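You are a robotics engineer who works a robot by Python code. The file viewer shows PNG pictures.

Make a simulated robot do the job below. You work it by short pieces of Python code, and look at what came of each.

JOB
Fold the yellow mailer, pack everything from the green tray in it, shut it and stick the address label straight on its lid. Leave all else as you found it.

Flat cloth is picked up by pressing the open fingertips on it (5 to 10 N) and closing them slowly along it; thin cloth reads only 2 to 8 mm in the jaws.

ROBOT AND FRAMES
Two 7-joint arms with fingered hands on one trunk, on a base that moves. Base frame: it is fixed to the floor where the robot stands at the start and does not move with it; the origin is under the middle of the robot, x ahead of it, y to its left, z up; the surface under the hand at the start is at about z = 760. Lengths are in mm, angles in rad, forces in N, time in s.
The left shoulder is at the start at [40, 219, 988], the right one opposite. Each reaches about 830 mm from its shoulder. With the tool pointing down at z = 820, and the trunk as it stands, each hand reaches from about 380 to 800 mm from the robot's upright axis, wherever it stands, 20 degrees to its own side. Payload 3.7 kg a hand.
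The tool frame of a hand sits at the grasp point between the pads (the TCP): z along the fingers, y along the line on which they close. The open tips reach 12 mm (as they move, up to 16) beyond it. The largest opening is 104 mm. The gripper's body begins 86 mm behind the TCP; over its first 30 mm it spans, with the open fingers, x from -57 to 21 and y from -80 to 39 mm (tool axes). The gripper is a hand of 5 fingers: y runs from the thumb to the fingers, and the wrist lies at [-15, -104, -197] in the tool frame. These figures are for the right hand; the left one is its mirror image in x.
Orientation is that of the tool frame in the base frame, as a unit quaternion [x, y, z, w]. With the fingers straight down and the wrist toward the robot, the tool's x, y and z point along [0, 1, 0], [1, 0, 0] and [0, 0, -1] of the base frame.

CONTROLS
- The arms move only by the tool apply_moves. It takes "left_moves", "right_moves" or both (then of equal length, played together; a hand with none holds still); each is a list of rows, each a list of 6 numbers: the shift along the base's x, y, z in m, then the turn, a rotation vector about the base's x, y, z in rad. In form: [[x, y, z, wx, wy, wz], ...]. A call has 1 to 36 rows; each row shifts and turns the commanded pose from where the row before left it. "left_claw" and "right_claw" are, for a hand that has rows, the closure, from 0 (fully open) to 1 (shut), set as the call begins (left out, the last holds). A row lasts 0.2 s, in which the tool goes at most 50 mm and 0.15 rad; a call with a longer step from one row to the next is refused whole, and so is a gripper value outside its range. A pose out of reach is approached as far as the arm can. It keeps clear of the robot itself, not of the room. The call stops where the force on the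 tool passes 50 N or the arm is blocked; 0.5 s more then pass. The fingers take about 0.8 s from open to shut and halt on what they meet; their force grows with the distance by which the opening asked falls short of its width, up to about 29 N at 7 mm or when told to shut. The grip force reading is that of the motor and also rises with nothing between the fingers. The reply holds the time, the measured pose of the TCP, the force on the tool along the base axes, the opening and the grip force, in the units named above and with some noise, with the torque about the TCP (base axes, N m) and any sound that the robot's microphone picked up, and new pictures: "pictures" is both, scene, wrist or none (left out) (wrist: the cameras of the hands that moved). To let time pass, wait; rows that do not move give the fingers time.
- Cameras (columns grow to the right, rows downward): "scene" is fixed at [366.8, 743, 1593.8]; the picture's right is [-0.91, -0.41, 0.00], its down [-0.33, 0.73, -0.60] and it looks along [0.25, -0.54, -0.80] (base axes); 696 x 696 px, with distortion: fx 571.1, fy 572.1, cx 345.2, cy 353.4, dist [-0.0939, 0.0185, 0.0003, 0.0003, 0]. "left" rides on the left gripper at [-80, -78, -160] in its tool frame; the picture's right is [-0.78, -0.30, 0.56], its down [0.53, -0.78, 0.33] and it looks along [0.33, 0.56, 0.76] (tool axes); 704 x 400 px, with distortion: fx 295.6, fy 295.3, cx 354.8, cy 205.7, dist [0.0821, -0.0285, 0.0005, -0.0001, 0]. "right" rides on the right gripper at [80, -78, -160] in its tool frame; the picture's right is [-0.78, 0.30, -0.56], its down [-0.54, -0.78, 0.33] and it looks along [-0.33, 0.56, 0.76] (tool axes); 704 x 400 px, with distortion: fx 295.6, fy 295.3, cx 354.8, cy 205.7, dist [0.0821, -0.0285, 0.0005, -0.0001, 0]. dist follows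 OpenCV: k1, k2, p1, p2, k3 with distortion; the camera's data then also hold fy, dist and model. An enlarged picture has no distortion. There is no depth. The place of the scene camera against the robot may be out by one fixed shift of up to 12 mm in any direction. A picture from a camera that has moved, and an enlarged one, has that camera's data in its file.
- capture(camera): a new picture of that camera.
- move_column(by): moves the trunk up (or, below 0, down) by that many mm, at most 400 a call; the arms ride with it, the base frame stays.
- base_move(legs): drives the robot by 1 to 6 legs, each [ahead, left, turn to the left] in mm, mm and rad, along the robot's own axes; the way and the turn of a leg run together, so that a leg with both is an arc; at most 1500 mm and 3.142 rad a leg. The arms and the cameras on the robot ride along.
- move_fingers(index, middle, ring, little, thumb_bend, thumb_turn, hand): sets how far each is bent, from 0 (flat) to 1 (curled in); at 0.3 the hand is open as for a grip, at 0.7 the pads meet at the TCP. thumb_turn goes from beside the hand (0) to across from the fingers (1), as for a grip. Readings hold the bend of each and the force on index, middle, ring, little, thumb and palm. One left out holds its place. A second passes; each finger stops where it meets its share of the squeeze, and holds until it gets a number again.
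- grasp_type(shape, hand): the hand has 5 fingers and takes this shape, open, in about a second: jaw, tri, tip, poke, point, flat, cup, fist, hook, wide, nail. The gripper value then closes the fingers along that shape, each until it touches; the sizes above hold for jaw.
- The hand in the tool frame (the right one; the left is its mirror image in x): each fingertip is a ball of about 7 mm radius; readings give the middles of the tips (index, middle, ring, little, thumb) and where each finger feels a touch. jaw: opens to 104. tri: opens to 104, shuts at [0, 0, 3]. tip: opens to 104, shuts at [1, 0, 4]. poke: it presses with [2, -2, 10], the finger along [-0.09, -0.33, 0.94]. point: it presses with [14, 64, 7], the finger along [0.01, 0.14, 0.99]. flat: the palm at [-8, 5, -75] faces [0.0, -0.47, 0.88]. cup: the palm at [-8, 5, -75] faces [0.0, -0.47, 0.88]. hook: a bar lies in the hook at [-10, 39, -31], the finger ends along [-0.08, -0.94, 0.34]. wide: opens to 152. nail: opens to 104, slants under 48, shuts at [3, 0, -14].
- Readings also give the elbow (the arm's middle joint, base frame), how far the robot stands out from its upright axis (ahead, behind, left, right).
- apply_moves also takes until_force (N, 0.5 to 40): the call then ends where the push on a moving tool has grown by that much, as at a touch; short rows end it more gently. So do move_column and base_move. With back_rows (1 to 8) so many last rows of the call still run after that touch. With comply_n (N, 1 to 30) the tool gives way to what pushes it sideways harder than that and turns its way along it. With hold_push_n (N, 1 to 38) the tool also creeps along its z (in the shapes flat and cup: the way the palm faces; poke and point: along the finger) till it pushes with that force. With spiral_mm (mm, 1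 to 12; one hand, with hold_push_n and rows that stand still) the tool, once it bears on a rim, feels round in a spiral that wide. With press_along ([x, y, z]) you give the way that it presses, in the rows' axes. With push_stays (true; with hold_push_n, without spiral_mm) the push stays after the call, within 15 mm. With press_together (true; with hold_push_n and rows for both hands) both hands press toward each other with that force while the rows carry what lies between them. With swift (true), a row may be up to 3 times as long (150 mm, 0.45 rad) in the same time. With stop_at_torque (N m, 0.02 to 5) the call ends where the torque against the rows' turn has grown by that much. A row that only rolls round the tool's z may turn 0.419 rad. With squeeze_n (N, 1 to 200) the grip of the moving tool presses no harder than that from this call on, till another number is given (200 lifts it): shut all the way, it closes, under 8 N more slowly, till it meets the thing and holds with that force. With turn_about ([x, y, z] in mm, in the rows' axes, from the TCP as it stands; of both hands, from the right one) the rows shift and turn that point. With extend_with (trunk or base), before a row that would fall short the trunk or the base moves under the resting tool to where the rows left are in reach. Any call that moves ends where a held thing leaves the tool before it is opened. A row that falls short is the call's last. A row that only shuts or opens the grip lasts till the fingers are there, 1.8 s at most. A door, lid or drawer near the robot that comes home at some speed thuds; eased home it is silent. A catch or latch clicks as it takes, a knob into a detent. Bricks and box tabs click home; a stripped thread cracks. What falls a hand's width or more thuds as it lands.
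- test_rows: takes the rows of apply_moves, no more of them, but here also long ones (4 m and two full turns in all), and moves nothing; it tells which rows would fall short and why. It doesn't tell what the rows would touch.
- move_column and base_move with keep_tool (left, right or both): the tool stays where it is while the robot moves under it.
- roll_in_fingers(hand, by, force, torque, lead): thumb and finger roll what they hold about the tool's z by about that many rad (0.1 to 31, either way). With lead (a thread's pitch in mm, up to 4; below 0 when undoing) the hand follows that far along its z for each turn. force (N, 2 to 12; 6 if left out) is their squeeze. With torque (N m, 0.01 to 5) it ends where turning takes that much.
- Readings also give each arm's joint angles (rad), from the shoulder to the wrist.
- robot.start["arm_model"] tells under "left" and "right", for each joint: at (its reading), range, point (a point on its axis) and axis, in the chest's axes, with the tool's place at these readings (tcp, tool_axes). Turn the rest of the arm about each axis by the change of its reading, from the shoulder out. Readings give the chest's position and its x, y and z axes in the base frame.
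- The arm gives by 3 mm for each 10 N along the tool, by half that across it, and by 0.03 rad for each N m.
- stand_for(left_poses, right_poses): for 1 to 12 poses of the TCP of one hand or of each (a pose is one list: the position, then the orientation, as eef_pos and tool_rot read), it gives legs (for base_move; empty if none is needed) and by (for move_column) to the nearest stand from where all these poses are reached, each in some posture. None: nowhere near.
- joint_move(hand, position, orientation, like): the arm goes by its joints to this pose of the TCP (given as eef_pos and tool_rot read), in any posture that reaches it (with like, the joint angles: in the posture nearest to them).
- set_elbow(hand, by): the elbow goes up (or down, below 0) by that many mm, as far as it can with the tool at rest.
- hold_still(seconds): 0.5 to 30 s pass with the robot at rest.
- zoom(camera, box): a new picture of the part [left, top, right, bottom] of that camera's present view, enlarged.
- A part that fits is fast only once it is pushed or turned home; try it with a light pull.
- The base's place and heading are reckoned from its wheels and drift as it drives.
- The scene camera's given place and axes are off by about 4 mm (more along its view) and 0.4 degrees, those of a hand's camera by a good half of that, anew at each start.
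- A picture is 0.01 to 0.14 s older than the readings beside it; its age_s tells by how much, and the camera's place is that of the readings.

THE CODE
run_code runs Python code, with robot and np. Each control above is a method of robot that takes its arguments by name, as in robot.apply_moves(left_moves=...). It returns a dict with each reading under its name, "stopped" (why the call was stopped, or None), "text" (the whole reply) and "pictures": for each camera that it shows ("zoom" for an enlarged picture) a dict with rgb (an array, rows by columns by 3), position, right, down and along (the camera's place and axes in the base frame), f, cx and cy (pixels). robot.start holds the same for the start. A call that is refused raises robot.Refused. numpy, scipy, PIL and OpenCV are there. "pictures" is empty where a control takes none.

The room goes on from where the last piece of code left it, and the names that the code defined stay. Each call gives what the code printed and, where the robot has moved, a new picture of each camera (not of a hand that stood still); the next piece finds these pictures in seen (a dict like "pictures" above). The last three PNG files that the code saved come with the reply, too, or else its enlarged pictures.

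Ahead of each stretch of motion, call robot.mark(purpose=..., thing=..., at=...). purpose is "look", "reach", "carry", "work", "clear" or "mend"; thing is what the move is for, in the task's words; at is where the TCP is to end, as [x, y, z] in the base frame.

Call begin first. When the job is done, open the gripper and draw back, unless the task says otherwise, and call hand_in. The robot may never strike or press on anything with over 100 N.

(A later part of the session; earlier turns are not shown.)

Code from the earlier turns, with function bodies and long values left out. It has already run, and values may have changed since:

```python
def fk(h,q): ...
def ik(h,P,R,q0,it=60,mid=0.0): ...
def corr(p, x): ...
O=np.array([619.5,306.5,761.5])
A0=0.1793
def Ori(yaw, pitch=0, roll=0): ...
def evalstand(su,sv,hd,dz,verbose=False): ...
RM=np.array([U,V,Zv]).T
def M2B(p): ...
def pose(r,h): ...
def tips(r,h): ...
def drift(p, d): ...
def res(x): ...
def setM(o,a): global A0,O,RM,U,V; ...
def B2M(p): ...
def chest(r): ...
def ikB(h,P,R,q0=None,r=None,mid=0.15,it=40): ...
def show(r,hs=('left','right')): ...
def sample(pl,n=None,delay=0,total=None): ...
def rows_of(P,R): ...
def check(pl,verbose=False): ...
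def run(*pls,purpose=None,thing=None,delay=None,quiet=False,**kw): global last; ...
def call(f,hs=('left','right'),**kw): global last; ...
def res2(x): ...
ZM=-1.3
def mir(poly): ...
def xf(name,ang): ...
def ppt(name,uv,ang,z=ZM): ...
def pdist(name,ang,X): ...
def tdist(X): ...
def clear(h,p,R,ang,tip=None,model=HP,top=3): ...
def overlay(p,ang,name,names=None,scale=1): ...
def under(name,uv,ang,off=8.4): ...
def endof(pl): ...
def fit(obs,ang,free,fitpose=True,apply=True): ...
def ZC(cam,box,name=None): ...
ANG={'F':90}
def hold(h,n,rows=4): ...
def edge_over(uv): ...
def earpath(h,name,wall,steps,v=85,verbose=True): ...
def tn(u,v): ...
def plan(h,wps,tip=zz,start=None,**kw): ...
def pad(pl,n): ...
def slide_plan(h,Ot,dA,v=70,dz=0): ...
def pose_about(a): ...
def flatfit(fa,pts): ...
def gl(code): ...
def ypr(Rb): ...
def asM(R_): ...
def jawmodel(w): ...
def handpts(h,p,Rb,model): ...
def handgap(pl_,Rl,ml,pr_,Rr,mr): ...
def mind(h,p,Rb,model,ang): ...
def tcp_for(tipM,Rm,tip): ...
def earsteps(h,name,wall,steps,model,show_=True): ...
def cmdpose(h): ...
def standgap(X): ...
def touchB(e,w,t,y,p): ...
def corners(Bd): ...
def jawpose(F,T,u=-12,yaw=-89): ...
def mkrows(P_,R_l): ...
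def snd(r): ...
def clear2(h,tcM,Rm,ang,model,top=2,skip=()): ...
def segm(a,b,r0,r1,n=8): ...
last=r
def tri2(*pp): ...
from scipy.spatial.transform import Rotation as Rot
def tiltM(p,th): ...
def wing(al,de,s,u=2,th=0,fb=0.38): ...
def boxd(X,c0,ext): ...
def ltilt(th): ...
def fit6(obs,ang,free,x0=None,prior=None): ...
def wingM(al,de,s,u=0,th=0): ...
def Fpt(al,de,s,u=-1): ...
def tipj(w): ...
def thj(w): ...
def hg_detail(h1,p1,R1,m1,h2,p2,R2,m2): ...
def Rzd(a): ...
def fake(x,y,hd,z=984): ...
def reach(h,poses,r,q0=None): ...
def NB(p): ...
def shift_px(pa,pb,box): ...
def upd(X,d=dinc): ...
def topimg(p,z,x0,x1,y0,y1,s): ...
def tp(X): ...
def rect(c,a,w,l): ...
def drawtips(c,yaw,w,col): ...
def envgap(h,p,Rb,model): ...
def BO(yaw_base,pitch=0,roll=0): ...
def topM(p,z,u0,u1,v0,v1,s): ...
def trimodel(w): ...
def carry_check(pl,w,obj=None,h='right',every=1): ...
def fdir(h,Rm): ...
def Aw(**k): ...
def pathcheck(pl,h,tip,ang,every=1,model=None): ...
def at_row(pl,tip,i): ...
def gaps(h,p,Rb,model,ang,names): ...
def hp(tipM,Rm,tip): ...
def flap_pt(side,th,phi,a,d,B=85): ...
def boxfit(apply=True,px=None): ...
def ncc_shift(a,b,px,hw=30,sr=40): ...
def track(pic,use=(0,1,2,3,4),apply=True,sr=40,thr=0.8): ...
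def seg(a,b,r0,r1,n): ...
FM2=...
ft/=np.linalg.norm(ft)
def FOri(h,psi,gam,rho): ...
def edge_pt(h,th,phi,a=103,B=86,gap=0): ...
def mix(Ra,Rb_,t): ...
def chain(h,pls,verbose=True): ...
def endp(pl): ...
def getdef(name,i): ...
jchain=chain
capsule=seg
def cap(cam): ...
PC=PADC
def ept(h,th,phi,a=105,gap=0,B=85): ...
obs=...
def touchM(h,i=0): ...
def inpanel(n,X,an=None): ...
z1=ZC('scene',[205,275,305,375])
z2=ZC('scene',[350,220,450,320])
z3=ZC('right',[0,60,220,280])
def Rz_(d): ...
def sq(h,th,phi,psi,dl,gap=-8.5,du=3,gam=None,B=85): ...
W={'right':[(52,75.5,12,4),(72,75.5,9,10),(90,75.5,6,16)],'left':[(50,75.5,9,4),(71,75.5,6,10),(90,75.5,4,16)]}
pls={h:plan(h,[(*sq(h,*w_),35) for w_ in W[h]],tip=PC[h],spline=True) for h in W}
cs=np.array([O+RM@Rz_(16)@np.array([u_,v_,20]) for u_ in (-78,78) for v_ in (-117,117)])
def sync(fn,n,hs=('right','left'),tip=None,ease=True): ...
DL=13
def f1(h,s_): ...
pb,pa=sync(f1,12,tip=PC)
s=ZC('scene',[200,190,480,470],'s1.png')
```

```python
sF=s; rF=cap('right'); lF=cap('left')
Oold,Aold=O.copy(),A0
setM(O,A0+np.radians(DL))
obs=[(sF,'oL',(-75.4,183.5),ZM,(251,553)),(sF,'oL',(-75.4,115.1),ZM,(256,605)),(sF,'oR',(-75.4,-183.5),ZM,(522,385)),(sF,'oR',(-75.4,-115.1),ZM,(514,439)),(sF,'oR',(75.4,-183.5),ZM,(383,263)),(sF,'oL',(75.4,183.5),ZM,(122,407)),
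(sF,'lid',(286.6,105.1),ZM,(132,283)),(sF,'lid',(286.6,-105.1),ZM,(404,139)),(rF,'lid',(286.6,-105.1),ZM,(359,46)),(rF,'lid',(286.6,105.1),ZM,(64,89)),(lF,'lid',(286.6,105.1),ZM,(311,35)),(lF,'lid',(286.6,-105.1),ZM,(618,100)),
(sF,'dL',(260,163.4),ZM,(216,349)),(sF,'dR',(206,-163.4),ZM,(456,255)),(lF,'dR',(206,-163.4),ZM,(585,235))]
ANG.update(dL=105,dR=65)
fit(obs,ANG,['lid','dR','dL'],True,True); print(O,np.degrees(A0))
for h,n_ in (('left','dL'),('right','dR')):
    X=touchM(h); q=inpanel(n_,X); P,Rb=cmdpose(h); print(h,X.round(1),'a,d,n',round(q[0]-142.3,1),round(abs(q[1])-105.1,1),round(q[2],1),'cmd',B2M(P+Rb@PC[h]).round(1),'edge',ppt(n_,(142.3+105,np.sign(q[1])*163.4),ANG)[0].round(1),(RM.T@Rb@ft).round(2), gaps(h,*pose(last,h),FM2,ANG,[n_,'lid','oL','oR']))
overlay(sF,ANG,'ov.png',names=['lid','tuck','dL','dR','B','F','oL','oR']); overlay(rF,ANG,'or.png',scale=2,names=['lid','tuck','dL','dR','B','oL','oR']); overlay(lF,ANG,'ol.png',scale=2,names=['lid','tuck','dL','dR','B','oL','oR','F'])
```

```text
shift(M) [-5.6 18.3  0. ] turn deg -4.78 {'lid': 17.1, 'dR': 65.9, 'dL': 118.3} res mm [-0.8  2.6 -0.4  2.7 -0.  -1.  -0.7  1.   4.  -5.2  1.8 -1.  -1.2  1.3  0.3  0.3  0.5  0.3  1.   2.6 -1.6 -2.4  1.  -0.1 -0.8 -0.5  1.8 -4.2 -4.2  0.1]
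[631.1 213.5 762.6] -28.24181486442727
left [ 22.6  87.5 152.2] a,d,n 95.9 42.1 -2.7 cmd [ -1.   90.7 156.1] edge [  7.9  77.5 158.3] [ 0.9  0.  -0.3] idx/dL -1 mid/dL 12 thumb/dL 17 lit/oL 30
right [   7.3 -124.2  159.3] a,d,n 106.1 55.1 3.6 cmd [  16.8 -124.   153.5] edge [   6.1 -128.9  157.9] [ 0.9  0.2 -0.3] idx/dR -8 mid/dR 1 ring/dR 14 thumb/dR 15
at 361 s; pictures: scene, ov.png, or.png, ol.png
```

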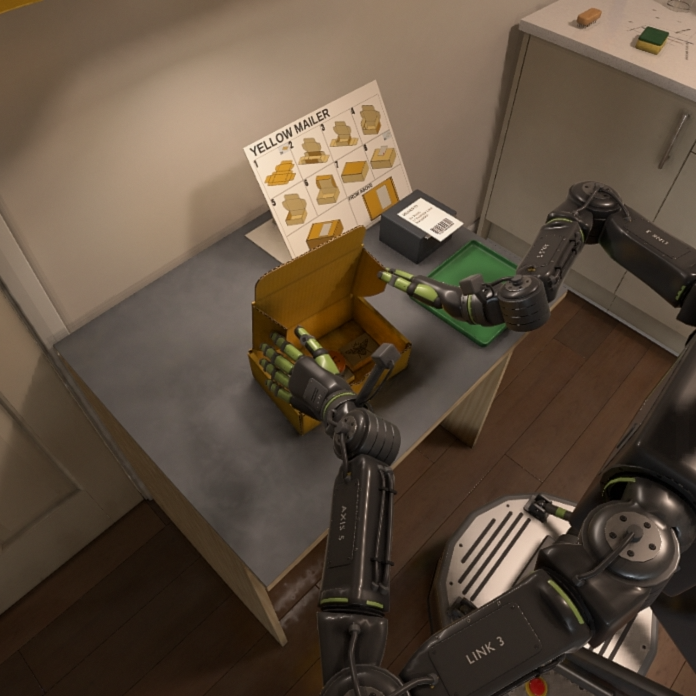

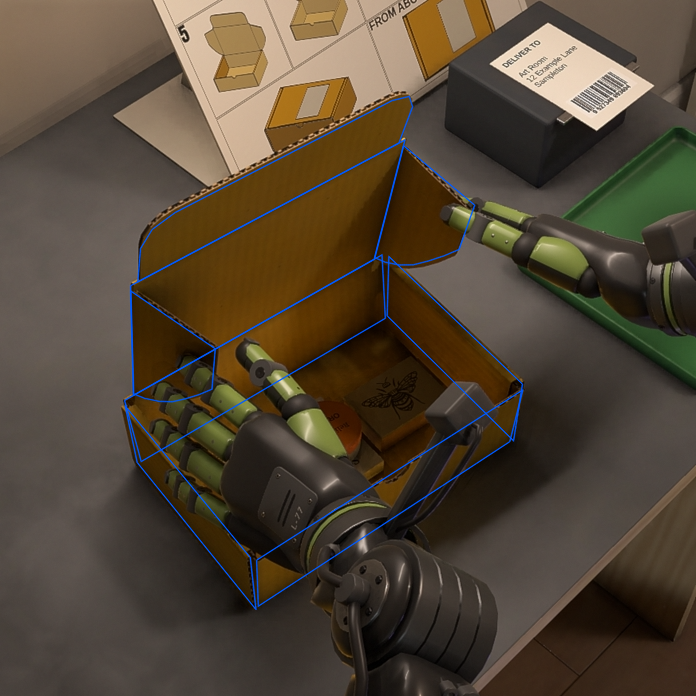

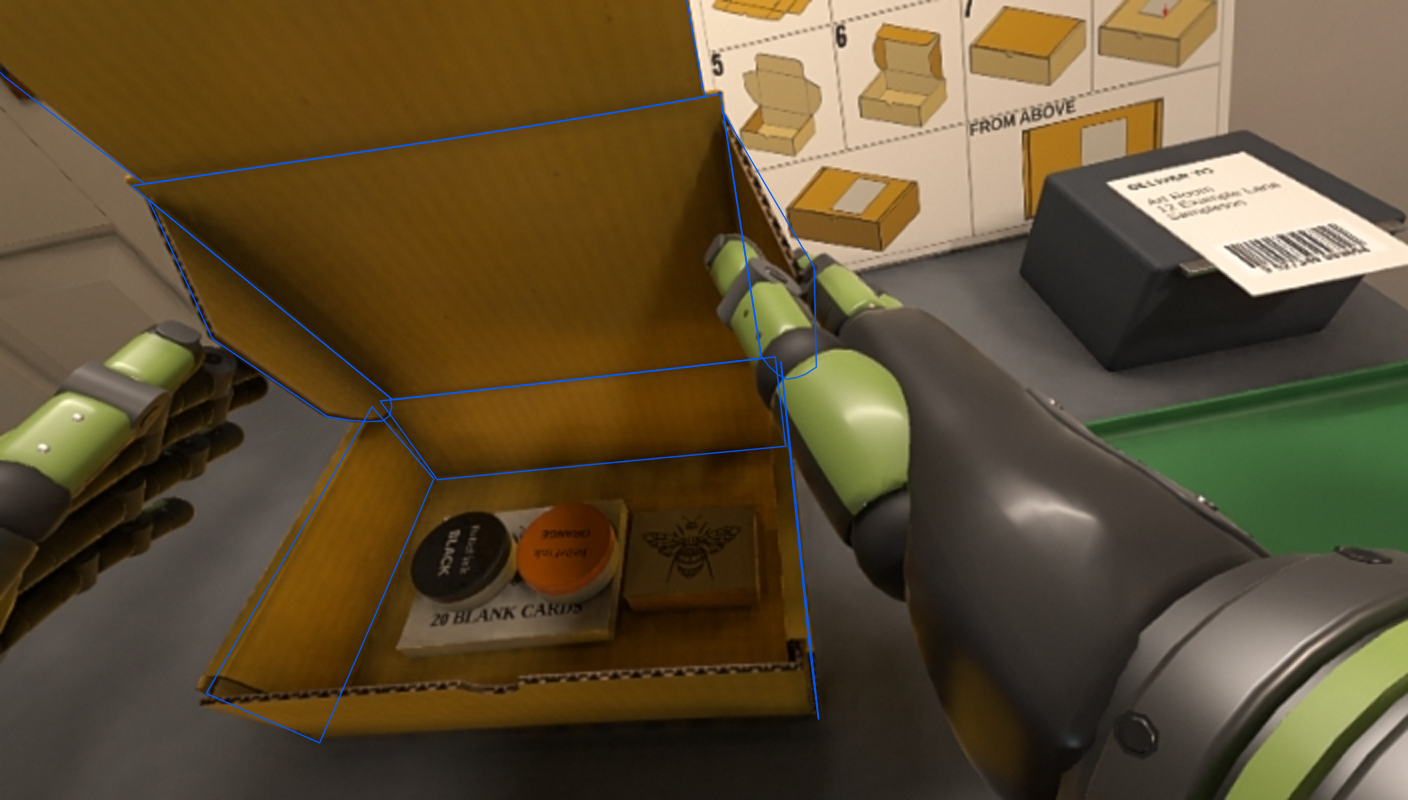

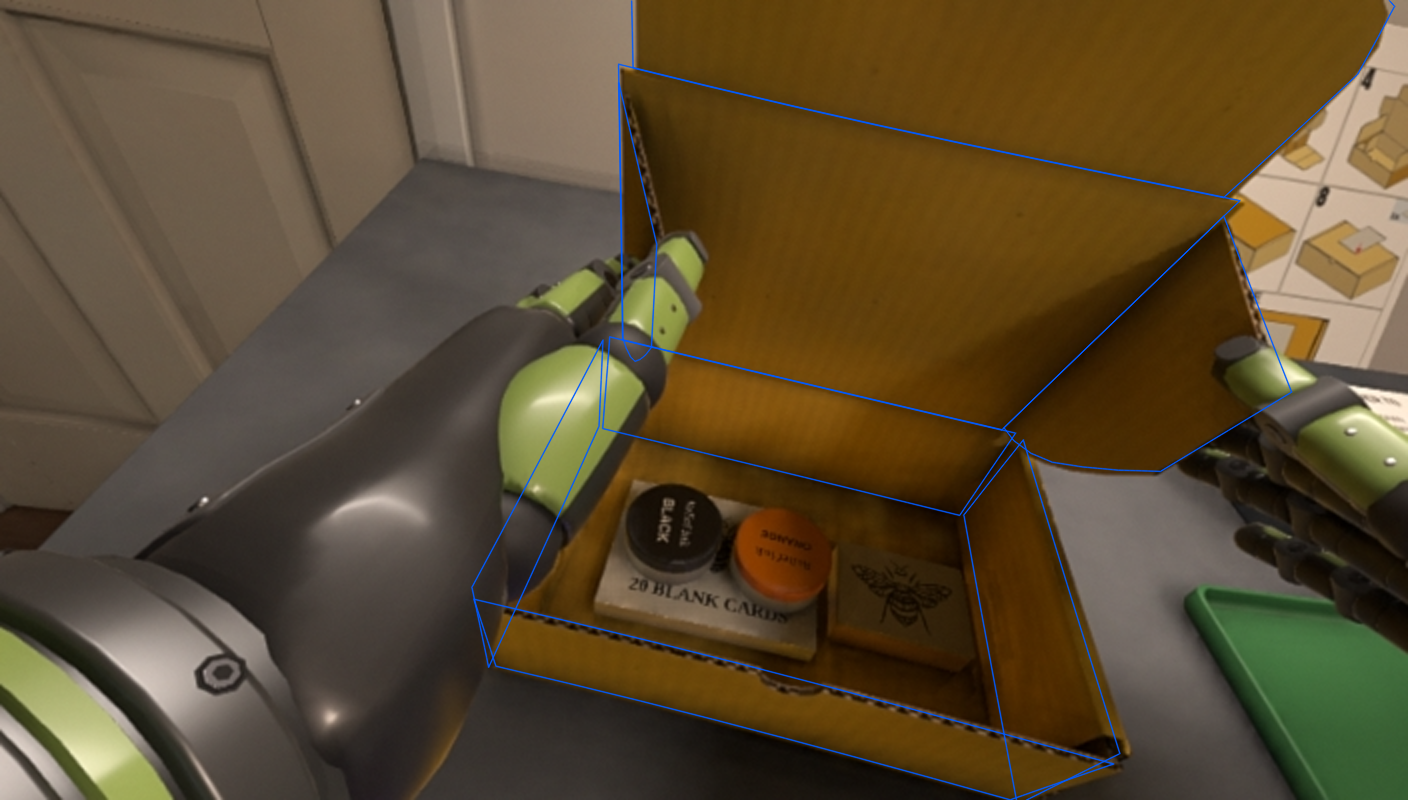

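```python
TF={'left':np.array([-12.5,97.5,-26.5]),'right':np.array([11.2,96.3,-25.])}
FM2['idx']=capsule([-14,31,-72],[-12,97,-26],8,7,14); FM2['mid']=capsule([5,31,-72],[11,106,-19.5],9,7,14)
ANG.update(dR=69)
def pgap(h,P,Rb,model,an,n,keys=None):
    m={k:v for k,v in model.items() if keys is None or k in keys}; X=handpts(h,P,Rb,m); Xm=(X[:,:3]-O)@RM
    return (pdist(n,an,Xm)-X[:,3]).min()
def follow(h,P,Rb,an,th0,rest):
    n='dL' if h=='left' else 'dR'; th=th0
    while th>rest and pgap(h,P,Rb,FM2,{**an,n:th-1},n,['idx','mid','ring'])>0: th-=1
    return th
P,Rb=cmdpose('left'); print(B2M(P+Rb@TF['left'])); Rl0=RM.T@Rb
RLs=FOri('left',30,15,30)
tgt=flap_pt('L',65,78,116,9)[0]; print(tgt)
pa=plan('left',[((22,116,156),mix(Rl0,RLs,0.25),60),((33,134,167),mix(Rl0,RLs,0.7),70),((tgt[0]-2,134,tgt[2]),RLs,60)],tip=TF['left'],spline=True)
check(pa); th=118
for P,R_ in zip(*sample(pa,16)):
    Rb=R_.as_matrix(); th=follow('left',P,Rb,ANG,th,55); print(B2M(P+Rb@TF['left']),th,gaps('left',P,Rb,FM2,Aw(dL=th),['dL','lid','tuck','oL']))
```

```text
[ 20.2  93.2 151.5]
[ 51.6 116.5 178.9]
left rows 6 margin 0.31 err 0.0 elbow z 957
every row is in reach
left fingertips at the last pose, as now bent (base frame): [[733.0, 305.0, 937.0], [749.0, 307.0, 916.0], [750.0, 325.0, 900.0], [741.0, 355.0, 886.0], [698.0, 328.0, 971.0]]
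[ 20.2  93.2 151.5] 118 idx/dL 0 mid/dL 13 thumb/dL 17 lit/oL 30
[ 20.2  96.9 152. ] 113 idx/dL 0 mid/dL 13 thumb/dL 16 ring/dL 30
[ 20.3 101.1 152.6] 108 idx/dL 0 mid/dL 14 thumb/dL 16 ring/dL 30
[ 20.5 105.2 153.3] 102 idx/dL 0 mid/dL 14 thumb/dL 16 ring/dL 28
[ 20.8 109.3 154.1] 97 idx/dL 1 mid/dL 14 thumb/dL 16 ring/dL 28
[ 21.4 113.4 155.2] 91 idx/dL 0 mid/dL 14 thumb/dL 17 ring/dL 26
[ 22.4 117.4 156.5] 85 idx/dL 0 mid/dL 13 thumb/dL 18 ring/dL 24
[ 23.8 121.7 158.2] 80 idx/dL 1 mid/dL 13 thumb/dL 18 ring/dL 23
[ 25.6 125.8 160.2] 74 idx/dL 0 mid/dL 12 thumb/dL 20 ring/dL 22
[ 27.8 129.3 162.4] 69 idx/dL 0 mid/dL 11 ring/dL 21 thumb/dL 21
[ 30.4 132.2 164.8] 65 idx/dL 1 mid/dL 11 ring/dL 20 thumb/dL 22
[ 33.4 134.2 167.3] 60 idx/dL 0 mid/dL 10 ring/dL 18 thumb/dL 23
[ 36.6 135.1 169.8] 56 idx/dL 0 mid/dL 9 ring/dL 17 thumb/dL 24
[ 40.  135.4 172.3] 55 idx/dL 2 mid/dL 10 ring/dL 18 thumb/dL 24
[ 43.4 135.1 174.7] 55 idx/dL 5 mid/dL 12 ring/dL 19 thumb/dL 24
[ 46.9 134.5 177.1] 55 idx/dL 8 mid/dL 14 ring/dL 21 idx/lid 23
[ 49.6 134.  178.9] 55 idx/dL 9 mid/dL 16 idx/lid 21 ring/dL 23
at 361 s; pictures: scene
```

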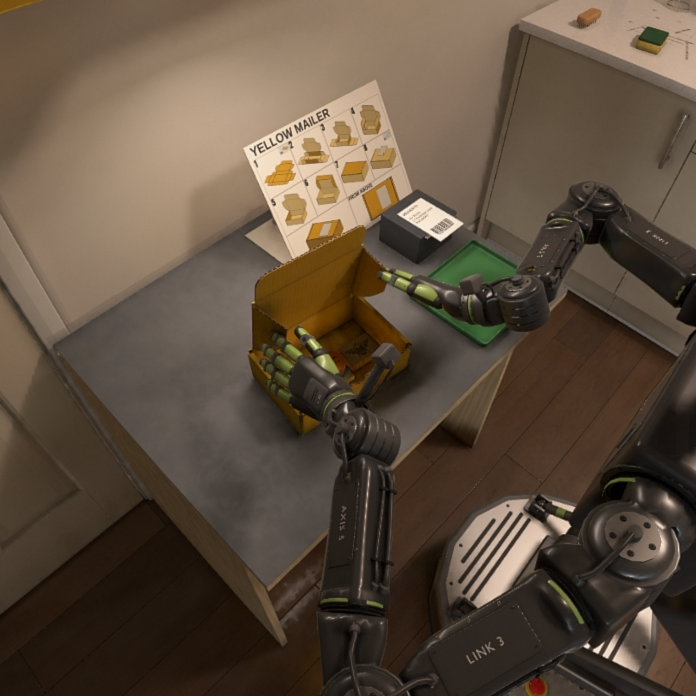

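```python
r=run(pa,purpose='reach',thing='left dust flap, beside its crease')
r=call('hold_still',seconds=0.5)
print(last.get('right_touch'),last['left_fingertips'])
s=ZC('scene',[200,190,480,470],'s1.png')
```

```text
t 362.3 stopped None
left tcpM [-44.5 115.6 143.6] F(M) [ 0.1 -0.4 -0.4] w 96.0 ff [0.0, 0.1, 0.0, 0.1, 0.0, 0.0] q [1.319, 1.218, -1.232, 1.538, 2.396, -0.838, 0.103] idxM [ 49.7 131.2 175.2]
>> left joints allow a turn about the tool's z of: [1.571, -2.269]
t 363.0 stopped None
left tcpM [-44.7 115.7 143.3] F(M) [-0.5  0.4  0.9] w 96.0 ff [0.1, 0.0, 0.0, 0.0, 0.0, 0.1] q [1.319, 1.22, -1.234, 1.539, 2.395, -0.836, 0.106] idxM [ 49.4 131.7 174.9]
right tcpM [-50.2 -84.6 113.7] F(M) [ 0.4 -1.7  0.1] w 0.1 ff [1.0, 0.0, 0.0, 0.0, 0.0, 0.1] q [1.489, 0.374, -1.487, 2.117, 0.49, -1.548, 2.447] idxM [  36.  -120.3  144.5]
[[15.3, 61.1, -42.0], None, None, None, None] [[-12.0, 96.5, -25.5], [11.0, 106.0, -19.9], [32.3, 97.8, -23.3], [55.2, 75.0, -36.9], [-40.8, 55.5, -47.0]]
at 364 s; pictures: scene, left, s1.png
```

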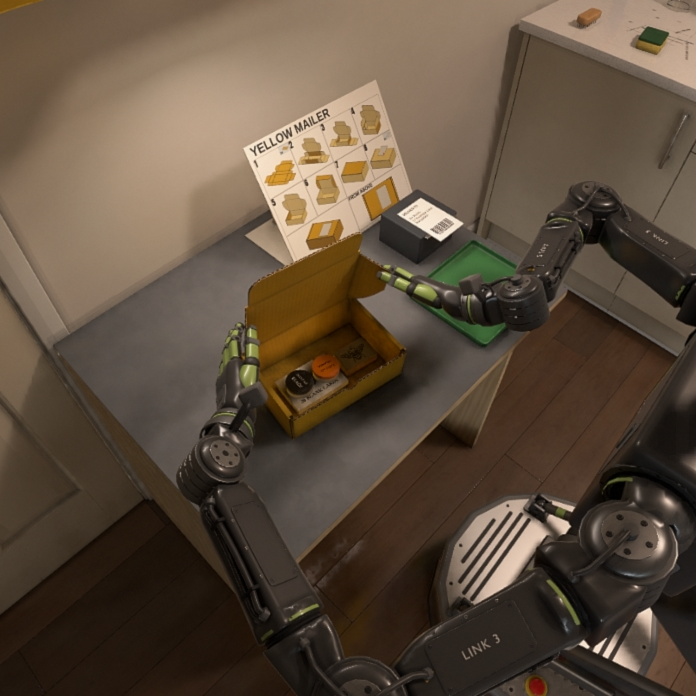

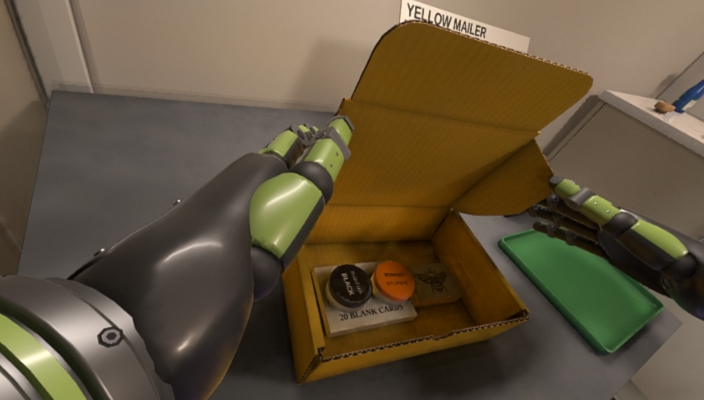

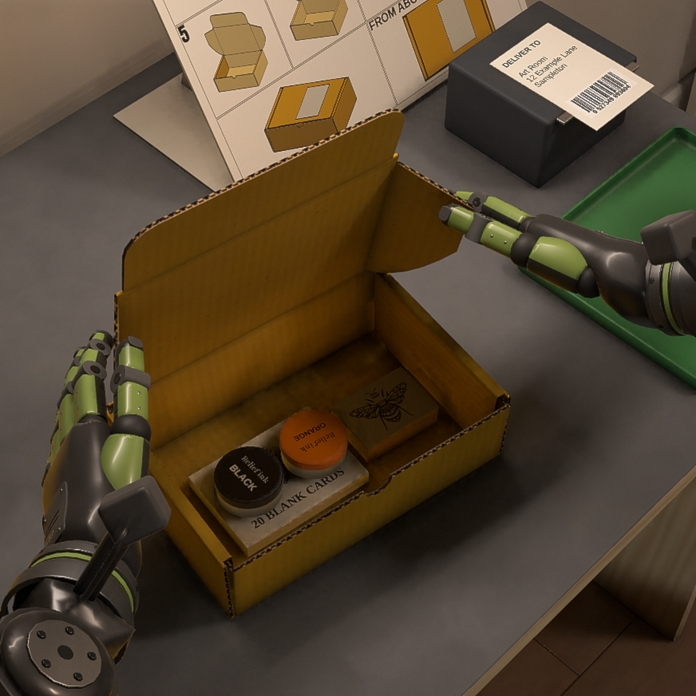

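```python
sG=s; rG=cap('right'); lG=cap('left')
obs=[(sG,'oL',(-75.4,183.5),ZM,(227,566)),(sG,'oL',(-75.4,115.1),ZM,(233,617)),(sG,'oR',(-75.4,-183.5),ZM,(509,399)),(sG,'oR',(-75.4,-115.1),ZM,(501,453)),(sG,'oR',(75.4,-183.5),ZM,(383,273)),
(sG,'lid',(286.6,105.1),ZM,(115,295)),(sG,'lid',(286.6,-105.1),ZM,(397,155)),(lG,'lid',(286.6,105.1),ZM,(343,98)),(lG,'lid',(286.6,-105.1),ZM,(540,132)),
(sG,'dR',(206,-163.4),ZM,(456,252)),(lG,'dR',(206,-163.4),ZM,(523,212))]
ANG.update(dL=55,dR=52)
fit(obs,ANG,['lid','dR'],True,True); print(O,np.degrees(A0))
for h,n_ in (('left','dL'),('right','dR')):
    P,Rb=pose(last,h); print(h,'tip',B2M(P+Rb@TF[h]).round(1),np.round(RM.T@Rb@ft,2), gaps(h,*pose(last,h),FM2,ANG,[n_,'lid','oL','oR']))
z1=ZC('scene',[205,280,305,380]); overlay(z1,ANG,'o1.png',names=['dL','lid'])
overlay(sG,ANG,'ov.png',names=['lid','tuck','dR','B','F','oL','oR']); overlay(rG,ANG,'or.png',scale=2,names=['lid','tuck','dL','dR','B','oL','oR'])
```

```text
shift(M) [-1.6 13.2  0. ] turn deg -2.13 {'lid': 18.3, 'dR': 52.4} res mm [-0.3  0.8  0.4  1.3  0.7  0.8  0.4  2.5 -0.7 -4.5 -0.4  0.1  1.  -0.3  0.1 -1.   0.7 -0.4  1.8 -1.4 -3.7  1.2]
[635.9 225.9 762.6] -30.371181108672126
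left tip [ 47.5 120.9 176. ] [ 0.8 -0.5 -0.3] idx/dL -3 mid/dL 3 idx/lid 9 ring/dL 10
right tip [  43.2 -133.8  146.6] [ 0.9  0.2 -0.3] idx/dR -8 mid/dR 3 thumb/dR 11 ring/dR 15
at 364 s; pictures: o1.png, ov.png, or.png
```

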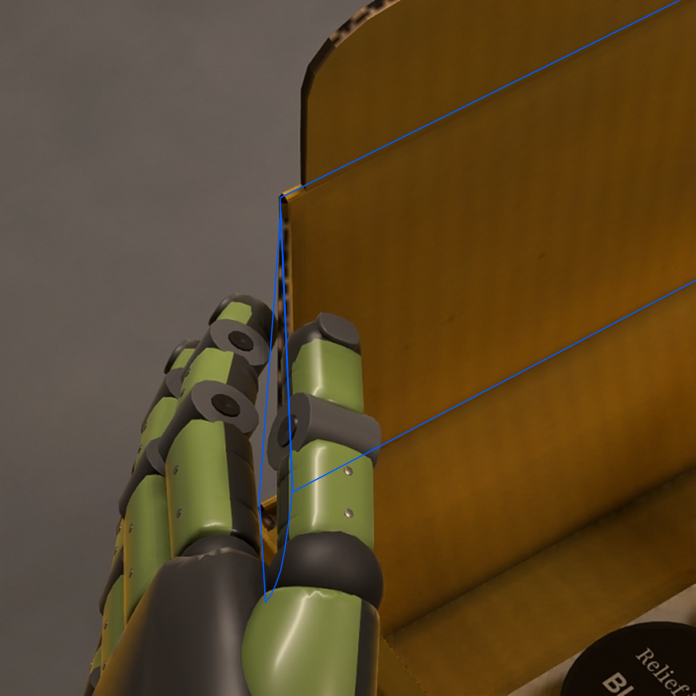

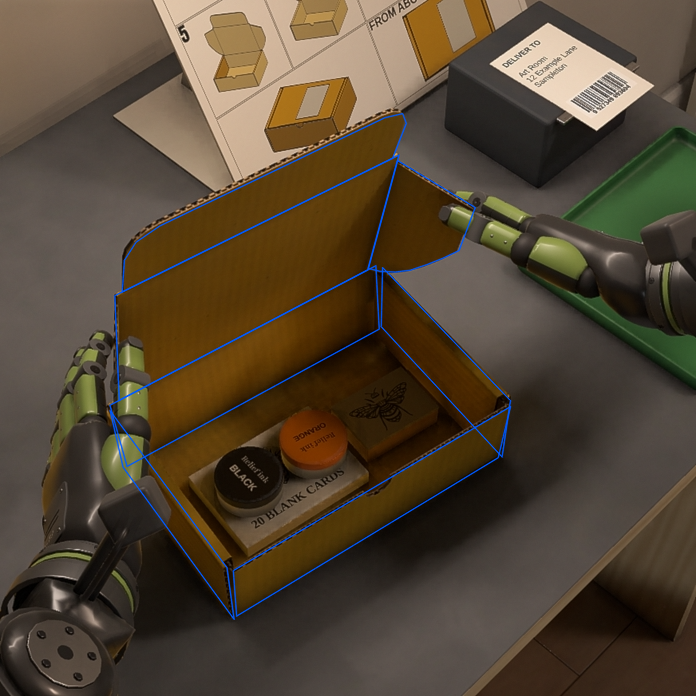

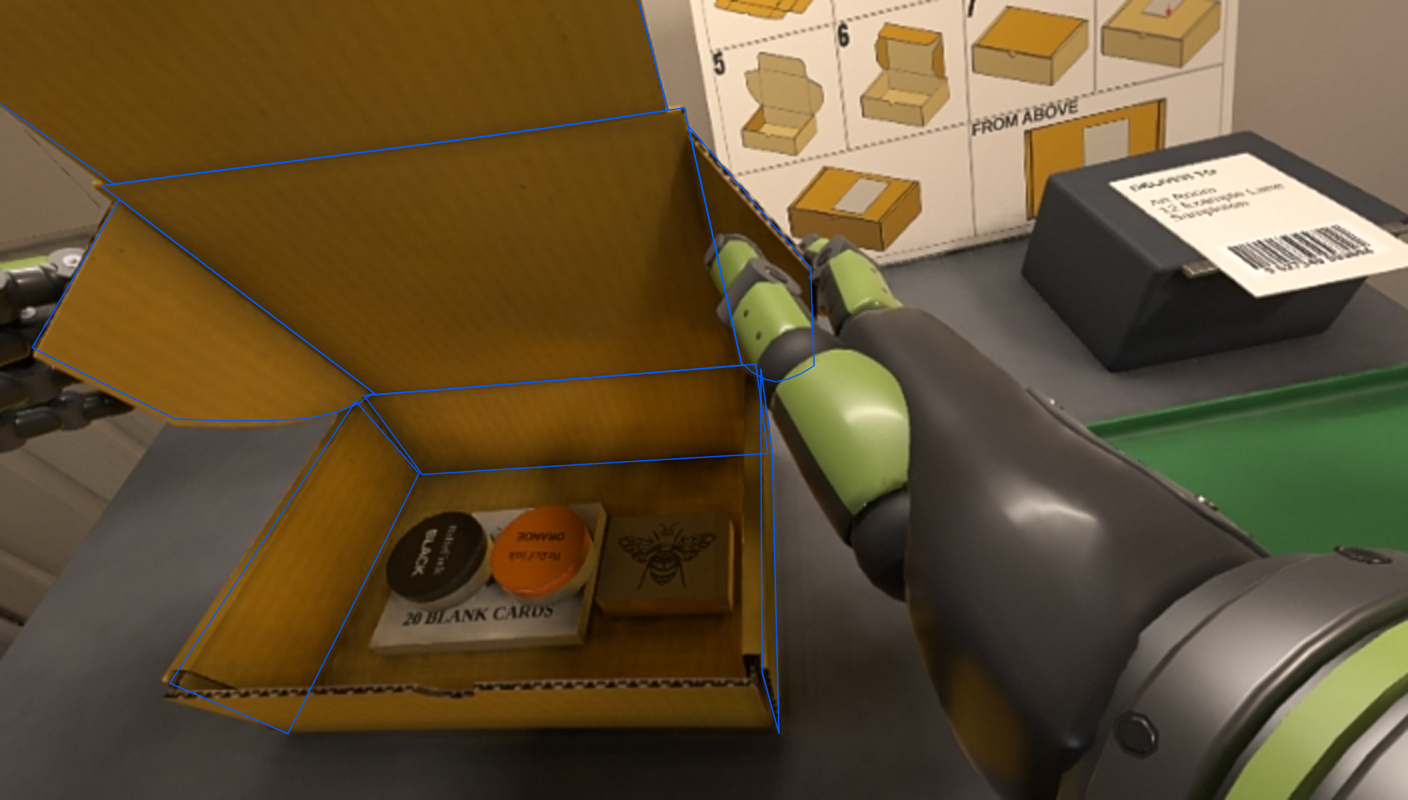

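```python
ANG.update(dL=60,dR=55)
PHI=76.5
fL=flap_pt('L',95,PHI,115,11.5)[0]; fR=flap_pt('R',91,PHI,116,18)[0]; print(fL,fR)
P,Rb=cmdpose('right'); r0=B2M(P+Rb@TF['right']); Rr0=RM.T@Rb
P,Rb=cmdpose('left'); l0=B2M(P+Rb@TF['left']); Rl0=RM.T@Rb
RRs=FOri('right',14,15,32); RRe=FOri('right',20,15,30); RLs=FOri('left',30,15,30)
from scipy.interpolate import PchipInterpolator as PCH
cr=PCH([0,0.22,0.45,0.75,1],np.array([r0,[r0[0]-1,-136,162],[44,-133,175],[fR[0]+1,-118,fR[2]],fR+[0,4.5,0]]))
cl=PCH([0,0.45,0.75,1],np.array([l0,l0+[-1,-1,0],[fL[0]+1,114,fL[2]],fL+[0,-4.5,0]]))
def f2(h,s_):
    if h=='right': return cr(s_),(mix(Rr0,RRs,s_/0.45) if s_<0.45 else mix(RRs,RRe,(s_-0.45)/0.55))
    return cl(s_),mix(Rl0,RLs,s_)
pb,pa=sync(f2,11,tip=TF); check(pb); check(pa)
def pushed(h,P,Rb,an,th):
    n='dL' if h=='left' else 'dR'
    while th<130 and pgap(h,P,Rb,FM2,{**an,n:th},n,['idx','mid','ring'])<-3: th+=1
    return th
for h,pl in (('right',pb),('left',pa)):
  n_='dL' if h=='left' else 'dR'
  for P,R_ in zip(*sample(pl)):
    Rb=R_.as_matrix(); th=pushed(h,P,Rb,ANG,45 if h=='right' else 60); print(h[0],B2M(P+Rb@TF[h]),th,gaps(h,P,Rb,FM2,Aw(**{n_:th}),[n_,'lid','tuck']))
```

```text
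[ 41.5 112.5 175.4] [  35.5 -113.2  175. ]
right start offset [0. 0. 0.] 0.0
left start offset [0. 0. 0.] 0.0
right rows 11 margin 0.37 err 0.0 elbow z 861
every row is in reach
right fingertips at the last pose, as now bent (base frame): [[611.0, 111.0, 940.0], [615.0, 102.0, 916.0], [599.0, 95.0, 900.0], [569.0, 91.0, 886.0], [578.0, 141.0, 971.0]]
left rows 11 margin 0.5 err 0.0 elbow z 918
every row is in reach
left fingertips at the last pose, as now bent (base frame): [[724.0, 298.0, 937.0], [738.0, 299.0, 915.0], [741.0, 316.0, 899.0], [732.0, 346.0, 885.0], [688.0, 321.0, 970.0]]
r [  43.2 -133.8  146.6] 59 idx/dR -3 thumb/dR 6 mid/dR 9 ring/dR 21
r [  42.8 -134.7  150.3] 58 idx/dR -3 thumb/dR 8 mid/dR 9 ring/dR 20
r [  42.4 -135.6  155.4] 57 idx/dR -3 mid/dR 9 thumb/dR 10 ring/dR 20
r [  42.2 -136.   161.5] 55 idx/dR -2 mid/dR 7 thumb/dR 15 ring/dR 18
r [  42.9 -135.3  169.3] 50 idx/dR -3 mid/dR 2 ring/dR 12 thumb/dR 22
r [  44.  -133.2  174.9] 48 idx/dR -3 mid/dR -2 ring/dR 7 lit/dR 19
r [  41.9 -128.6  175. ] 53 idx/dR -3 mid/dR -1 ring/dR 7 lit/dR 18
r [  37.8 -121.6  175. ] 64 idx/dR -3 mid/dR 2 ring/dR 11 idx/lid 15
r [  36.3 -116.4  175. ] 72 idx/dR -3 mid/dR 6 idx/lid 12 ring/dR 14
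r [  35.8 -112.8  175. ] 81 idx/dR -3 mid/dR 7 idx/lid 11 mid/lid 14
r [  35.6 -110.3  175. ] 89 idx/dR -3 mid/dR 6 idx/lid 10 mid/lid 12
r [  35.5 -108.7  175. ] 94 idx/dR -3 mid/dR 6 idx/lid 10 mid/lid 11
l [ 46.3 120.  176.3] 60 idx/dL -1 mid/dL 6 idx/lid 9 ring/dL 13
l [ 46.3 120.  176.3] 60 idx/dL -1 mid/dL 6 idx/lid 9 ring/dL 13
l [ 46.2 119.9 176.3] 60 idx/dL -1 mid/dL 6 idx/lid 9 ring/dL 13
l [ 46.  119.8 176.3] 60 idx/dL -1 mid/dL 6 idx/lid 9 ring/dL 13
l [ 45.8 119.5 176.3] 60 idx/dL -1 mid/dL 6 idx/lid 8 ring/dL 13
l [ 45.3 119.  176.3] 60 idx/dL -2 mid/dL 6 idx/lid 8 ring/dL 12
l [ 44.4 117.8 176. ] 61 idx/dL -2 mid/dL 5 idx/lid 8 ring/dL 12
l [ 43.1 115.5 175.5] 69 idx/dL -3 mid/dL 6 idx/lid 7 mid/lid 10
l [ 42.3 113.2 175.4] 79 idx/dL -3 mid/dL 5 idx/lid 6 mid/lid 9
l [ 41.9 111.1 175.4] 88 idx/dL -3 mid/dL 5 idx/lid 6 mid/lid 7
l [ 41.6 109.3 175.4] 96 idx/dL -3 mid/dL 4 idx/lid 5 mid/lid 5
l [ 41.5 108.  175.4] 102 idx/dL -3 mid/dL 3 mid/lid 4 idx/lid 5
at 364 s; pictures: scene
```

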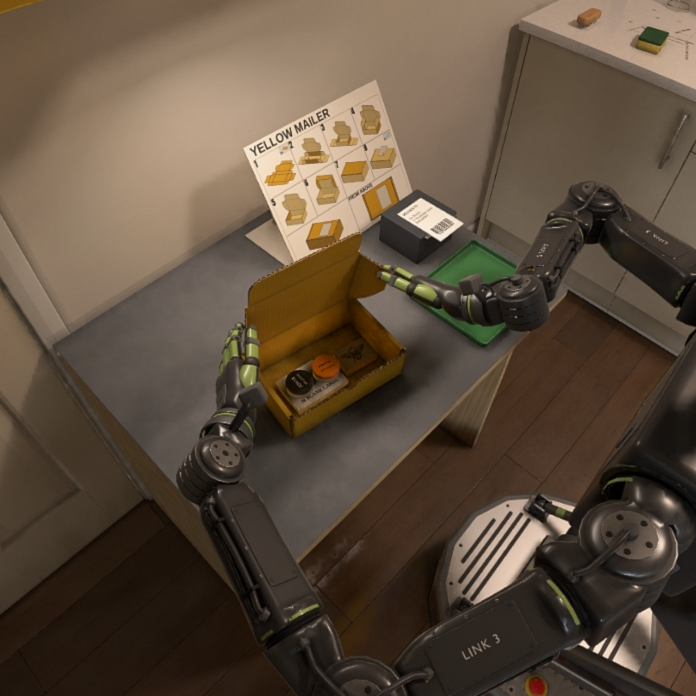

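```python
r=run(pb,pa,purpose='work',thing='hold both dust flaps square')
for h in ('left','right'): print(last[h+'_fingertips'],last.get(h+'_touch'))
s=ZC('scene',[200,190,480,470],'s1.png')
```

```text
t 366.2 stopped None
right tcpM [-53.9 -77.3 145.3] F(M) [-0.7 -5.   0.3] w 0.1 ff [4.6, 0.1, 0.0, 0.1, 0.0, 0.0] q [1.461, 0.386, -1.457, 2.147, 0.368, -1.436, 2.527] idxM [  35.8 -112.2  176.9]
left tcpM [-52.6  94.3 143.6] F(M) [-0.2  5.3 -0.3] w 0.0 ff [5.0, 0.0, 0.0, 0.0, 0.0, 0.1] q [1.307, 1.229, -1.223, 1.564, 2.405, -0.831, 0.103] idxM [ 42.1 114.7 175.4]
>> left joints allow a turn about the tool's z of: [1.571, -2.269]
>> right joints allow a turn about the tool's z of: [1.222, -6.283]
[[-10.8, 97.8, -27.0], [11.0, 106.0, -19.9], [32.3, 97.8, -23.3], [55.2, 75.0, -36.9], [-40.8, 55.5, -47.0]] [[-12.7, 98.5, -23.2], None, None, None, None]
[[11.6, 97.2, -26.0], [-11.4, 105.9, -19.0], [-32.9, 96.3, -24.2], [-55.0, 76.2, -36.0], [41.1, 55.8, -47.2]] [[13.2, 93.9, -22.1], None, None, None, None]
at 367 s; pictures: scene, right, left, s1.png
```

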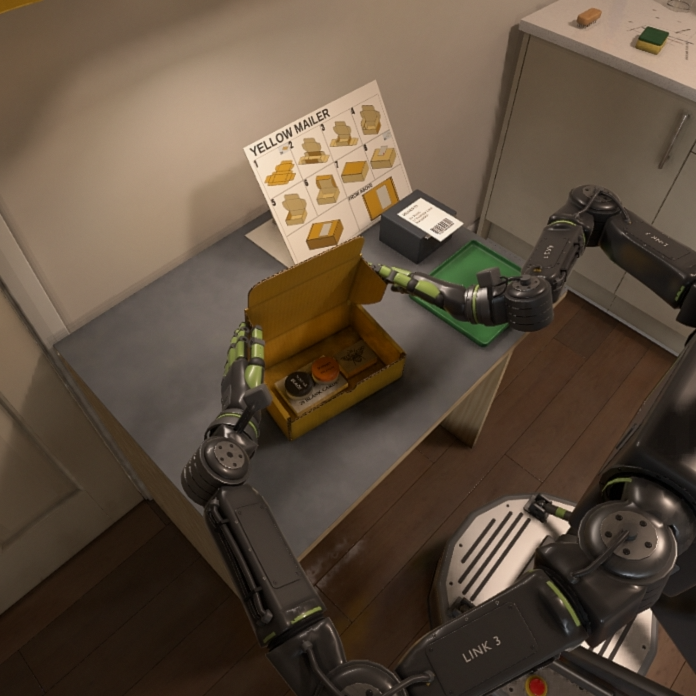

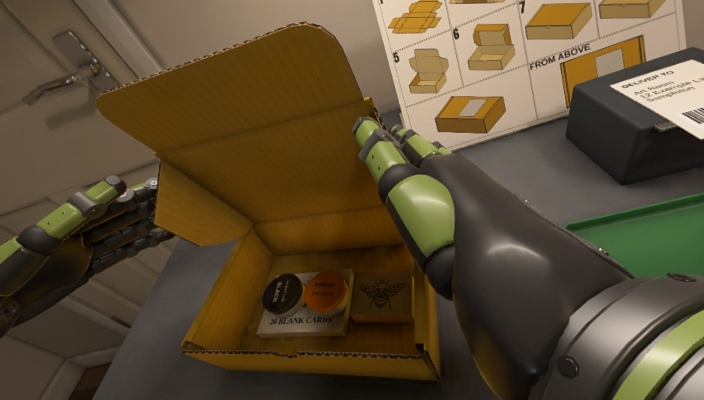

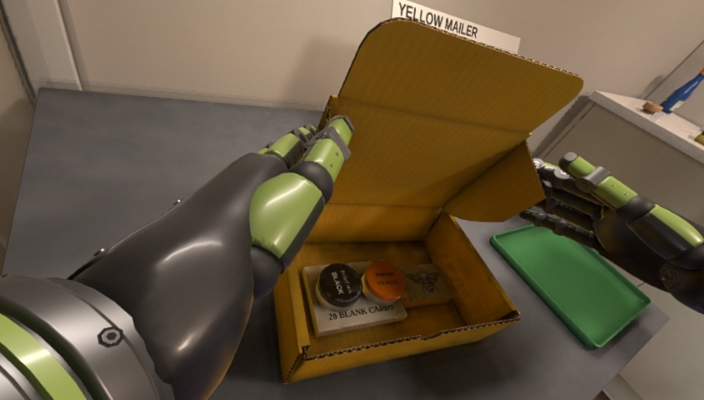

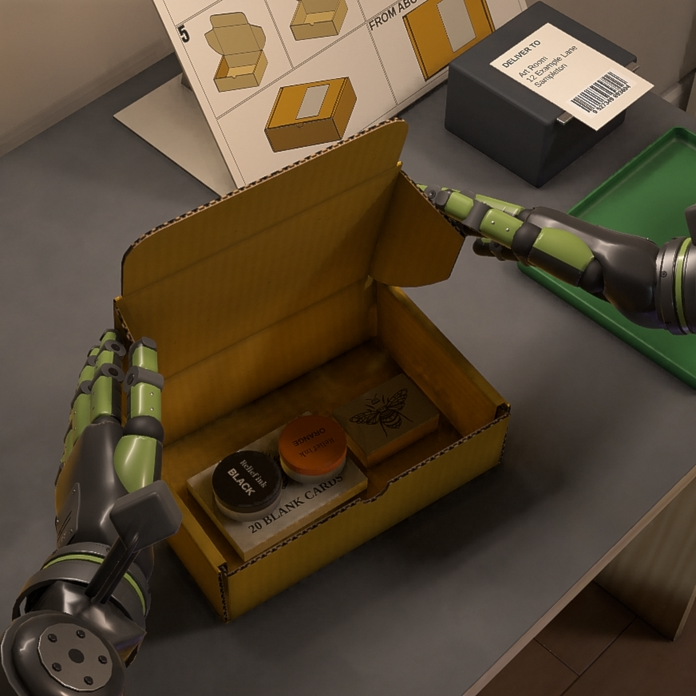

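```python
sH=s; rH=cap('right'); lH=cap('left')
obs=[(sH,'oL',(-75.4,183.5),ZM,(221,572)),(sH,'oL',(-75.4,115.1),ZM,(227,622)),(sH,'oR',(-75.4,-183.5),ZM,(509,408)),(sH,'oR',(-75.4,-115.1),ZM,(501,461)),
(sH,'lid',(286.6,105.1),ZM,(114,301)),(sH,'lid',(286.6,-105.1),ZM,(400,164)),(lH,'lid',(286.6,105.1),ZM,(331,96)),(lH,'lid',(286.6,-105.1),ZM,(531,133)),(rH,'lid',(286.6,105.1),ZM,(157,154)),(rH,'lid',(286.6,-105.1),ZM,(371,98)),
(sH,'dR',(206,-163.4),ZM,(450,278)),(sH,'dR',(260,-163.4),ZM,(466,234)),(lH,'dR',(206,-163.4),ZM,(503,221)),(lH,'dR',(260,-163.4),ZM,(544,199)),(rH,'dL',(260,163.4),ZM,(154,224)),(rH,'dL',(206,163.4),ZM,(199,246))]
ANG.update(dL=85,dR=80)
fit(obs,ANG,['lid','dR','dL'],True,True); print(O,np.degrees(A0))
for h,n_ in (('left','dL'),('right','dR')):
    X=B2M(tips(last,h)[0]); q=inpanel(n_,X); P,Rb=cmdpose(h); print(h,X.round(1),'a,d,n',round(q[0]-142.3,1),round(abs(q[1])-105.1,1),round(q[2],1),'cmd',B2M(P+Rb@TF[h]).round(1))
overlay(sH,ANG,'ov.png',names=['lid','tuck','dR','dL','B','F','oL','oR']); overlay(rH,ANG,'or.png',scale=2,names=['lid','tuck','dL','dR','B','oL','oR']); overlay(lH,ANG,'ol.png',scale=2,names=['lid','tuck','dL','dR','B','oL','oR'])
```

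```text
shift(M) [-1.6  2.6  0. ] turn deg -1.07 {'lid': 19.7, 'dR': 70.8, 'dL': 84.7} res mm [-0.2 -1.4  0.7 -0.5 -0.2 -1.1 -0.4  1.1  0.3 -0.2  1.7 -0.7 -0.8 -0.9  0.1  0.6 -1.7  0.5 -0.4 -0.1 -0.8 -0.5 -0.3  2.  -0.2 -0.2  2.2 -2.5 -1.3 -0.1  1.2
 -0.2]
[635.9 229.  762.6] -31.4387112520683
left [ 41.6 112.8 175.4] a,d,n 115.2 10.3 -6.8 cmd [ 40.9 105.8 175.5]
right [  39.4 -114.2  176.9] a,d,n 117.2 13.7 -4.9 cmd [  39.  -110.7  174.6]
at 367 s; pictures: scene, ov.png, or.png, ol.png
```

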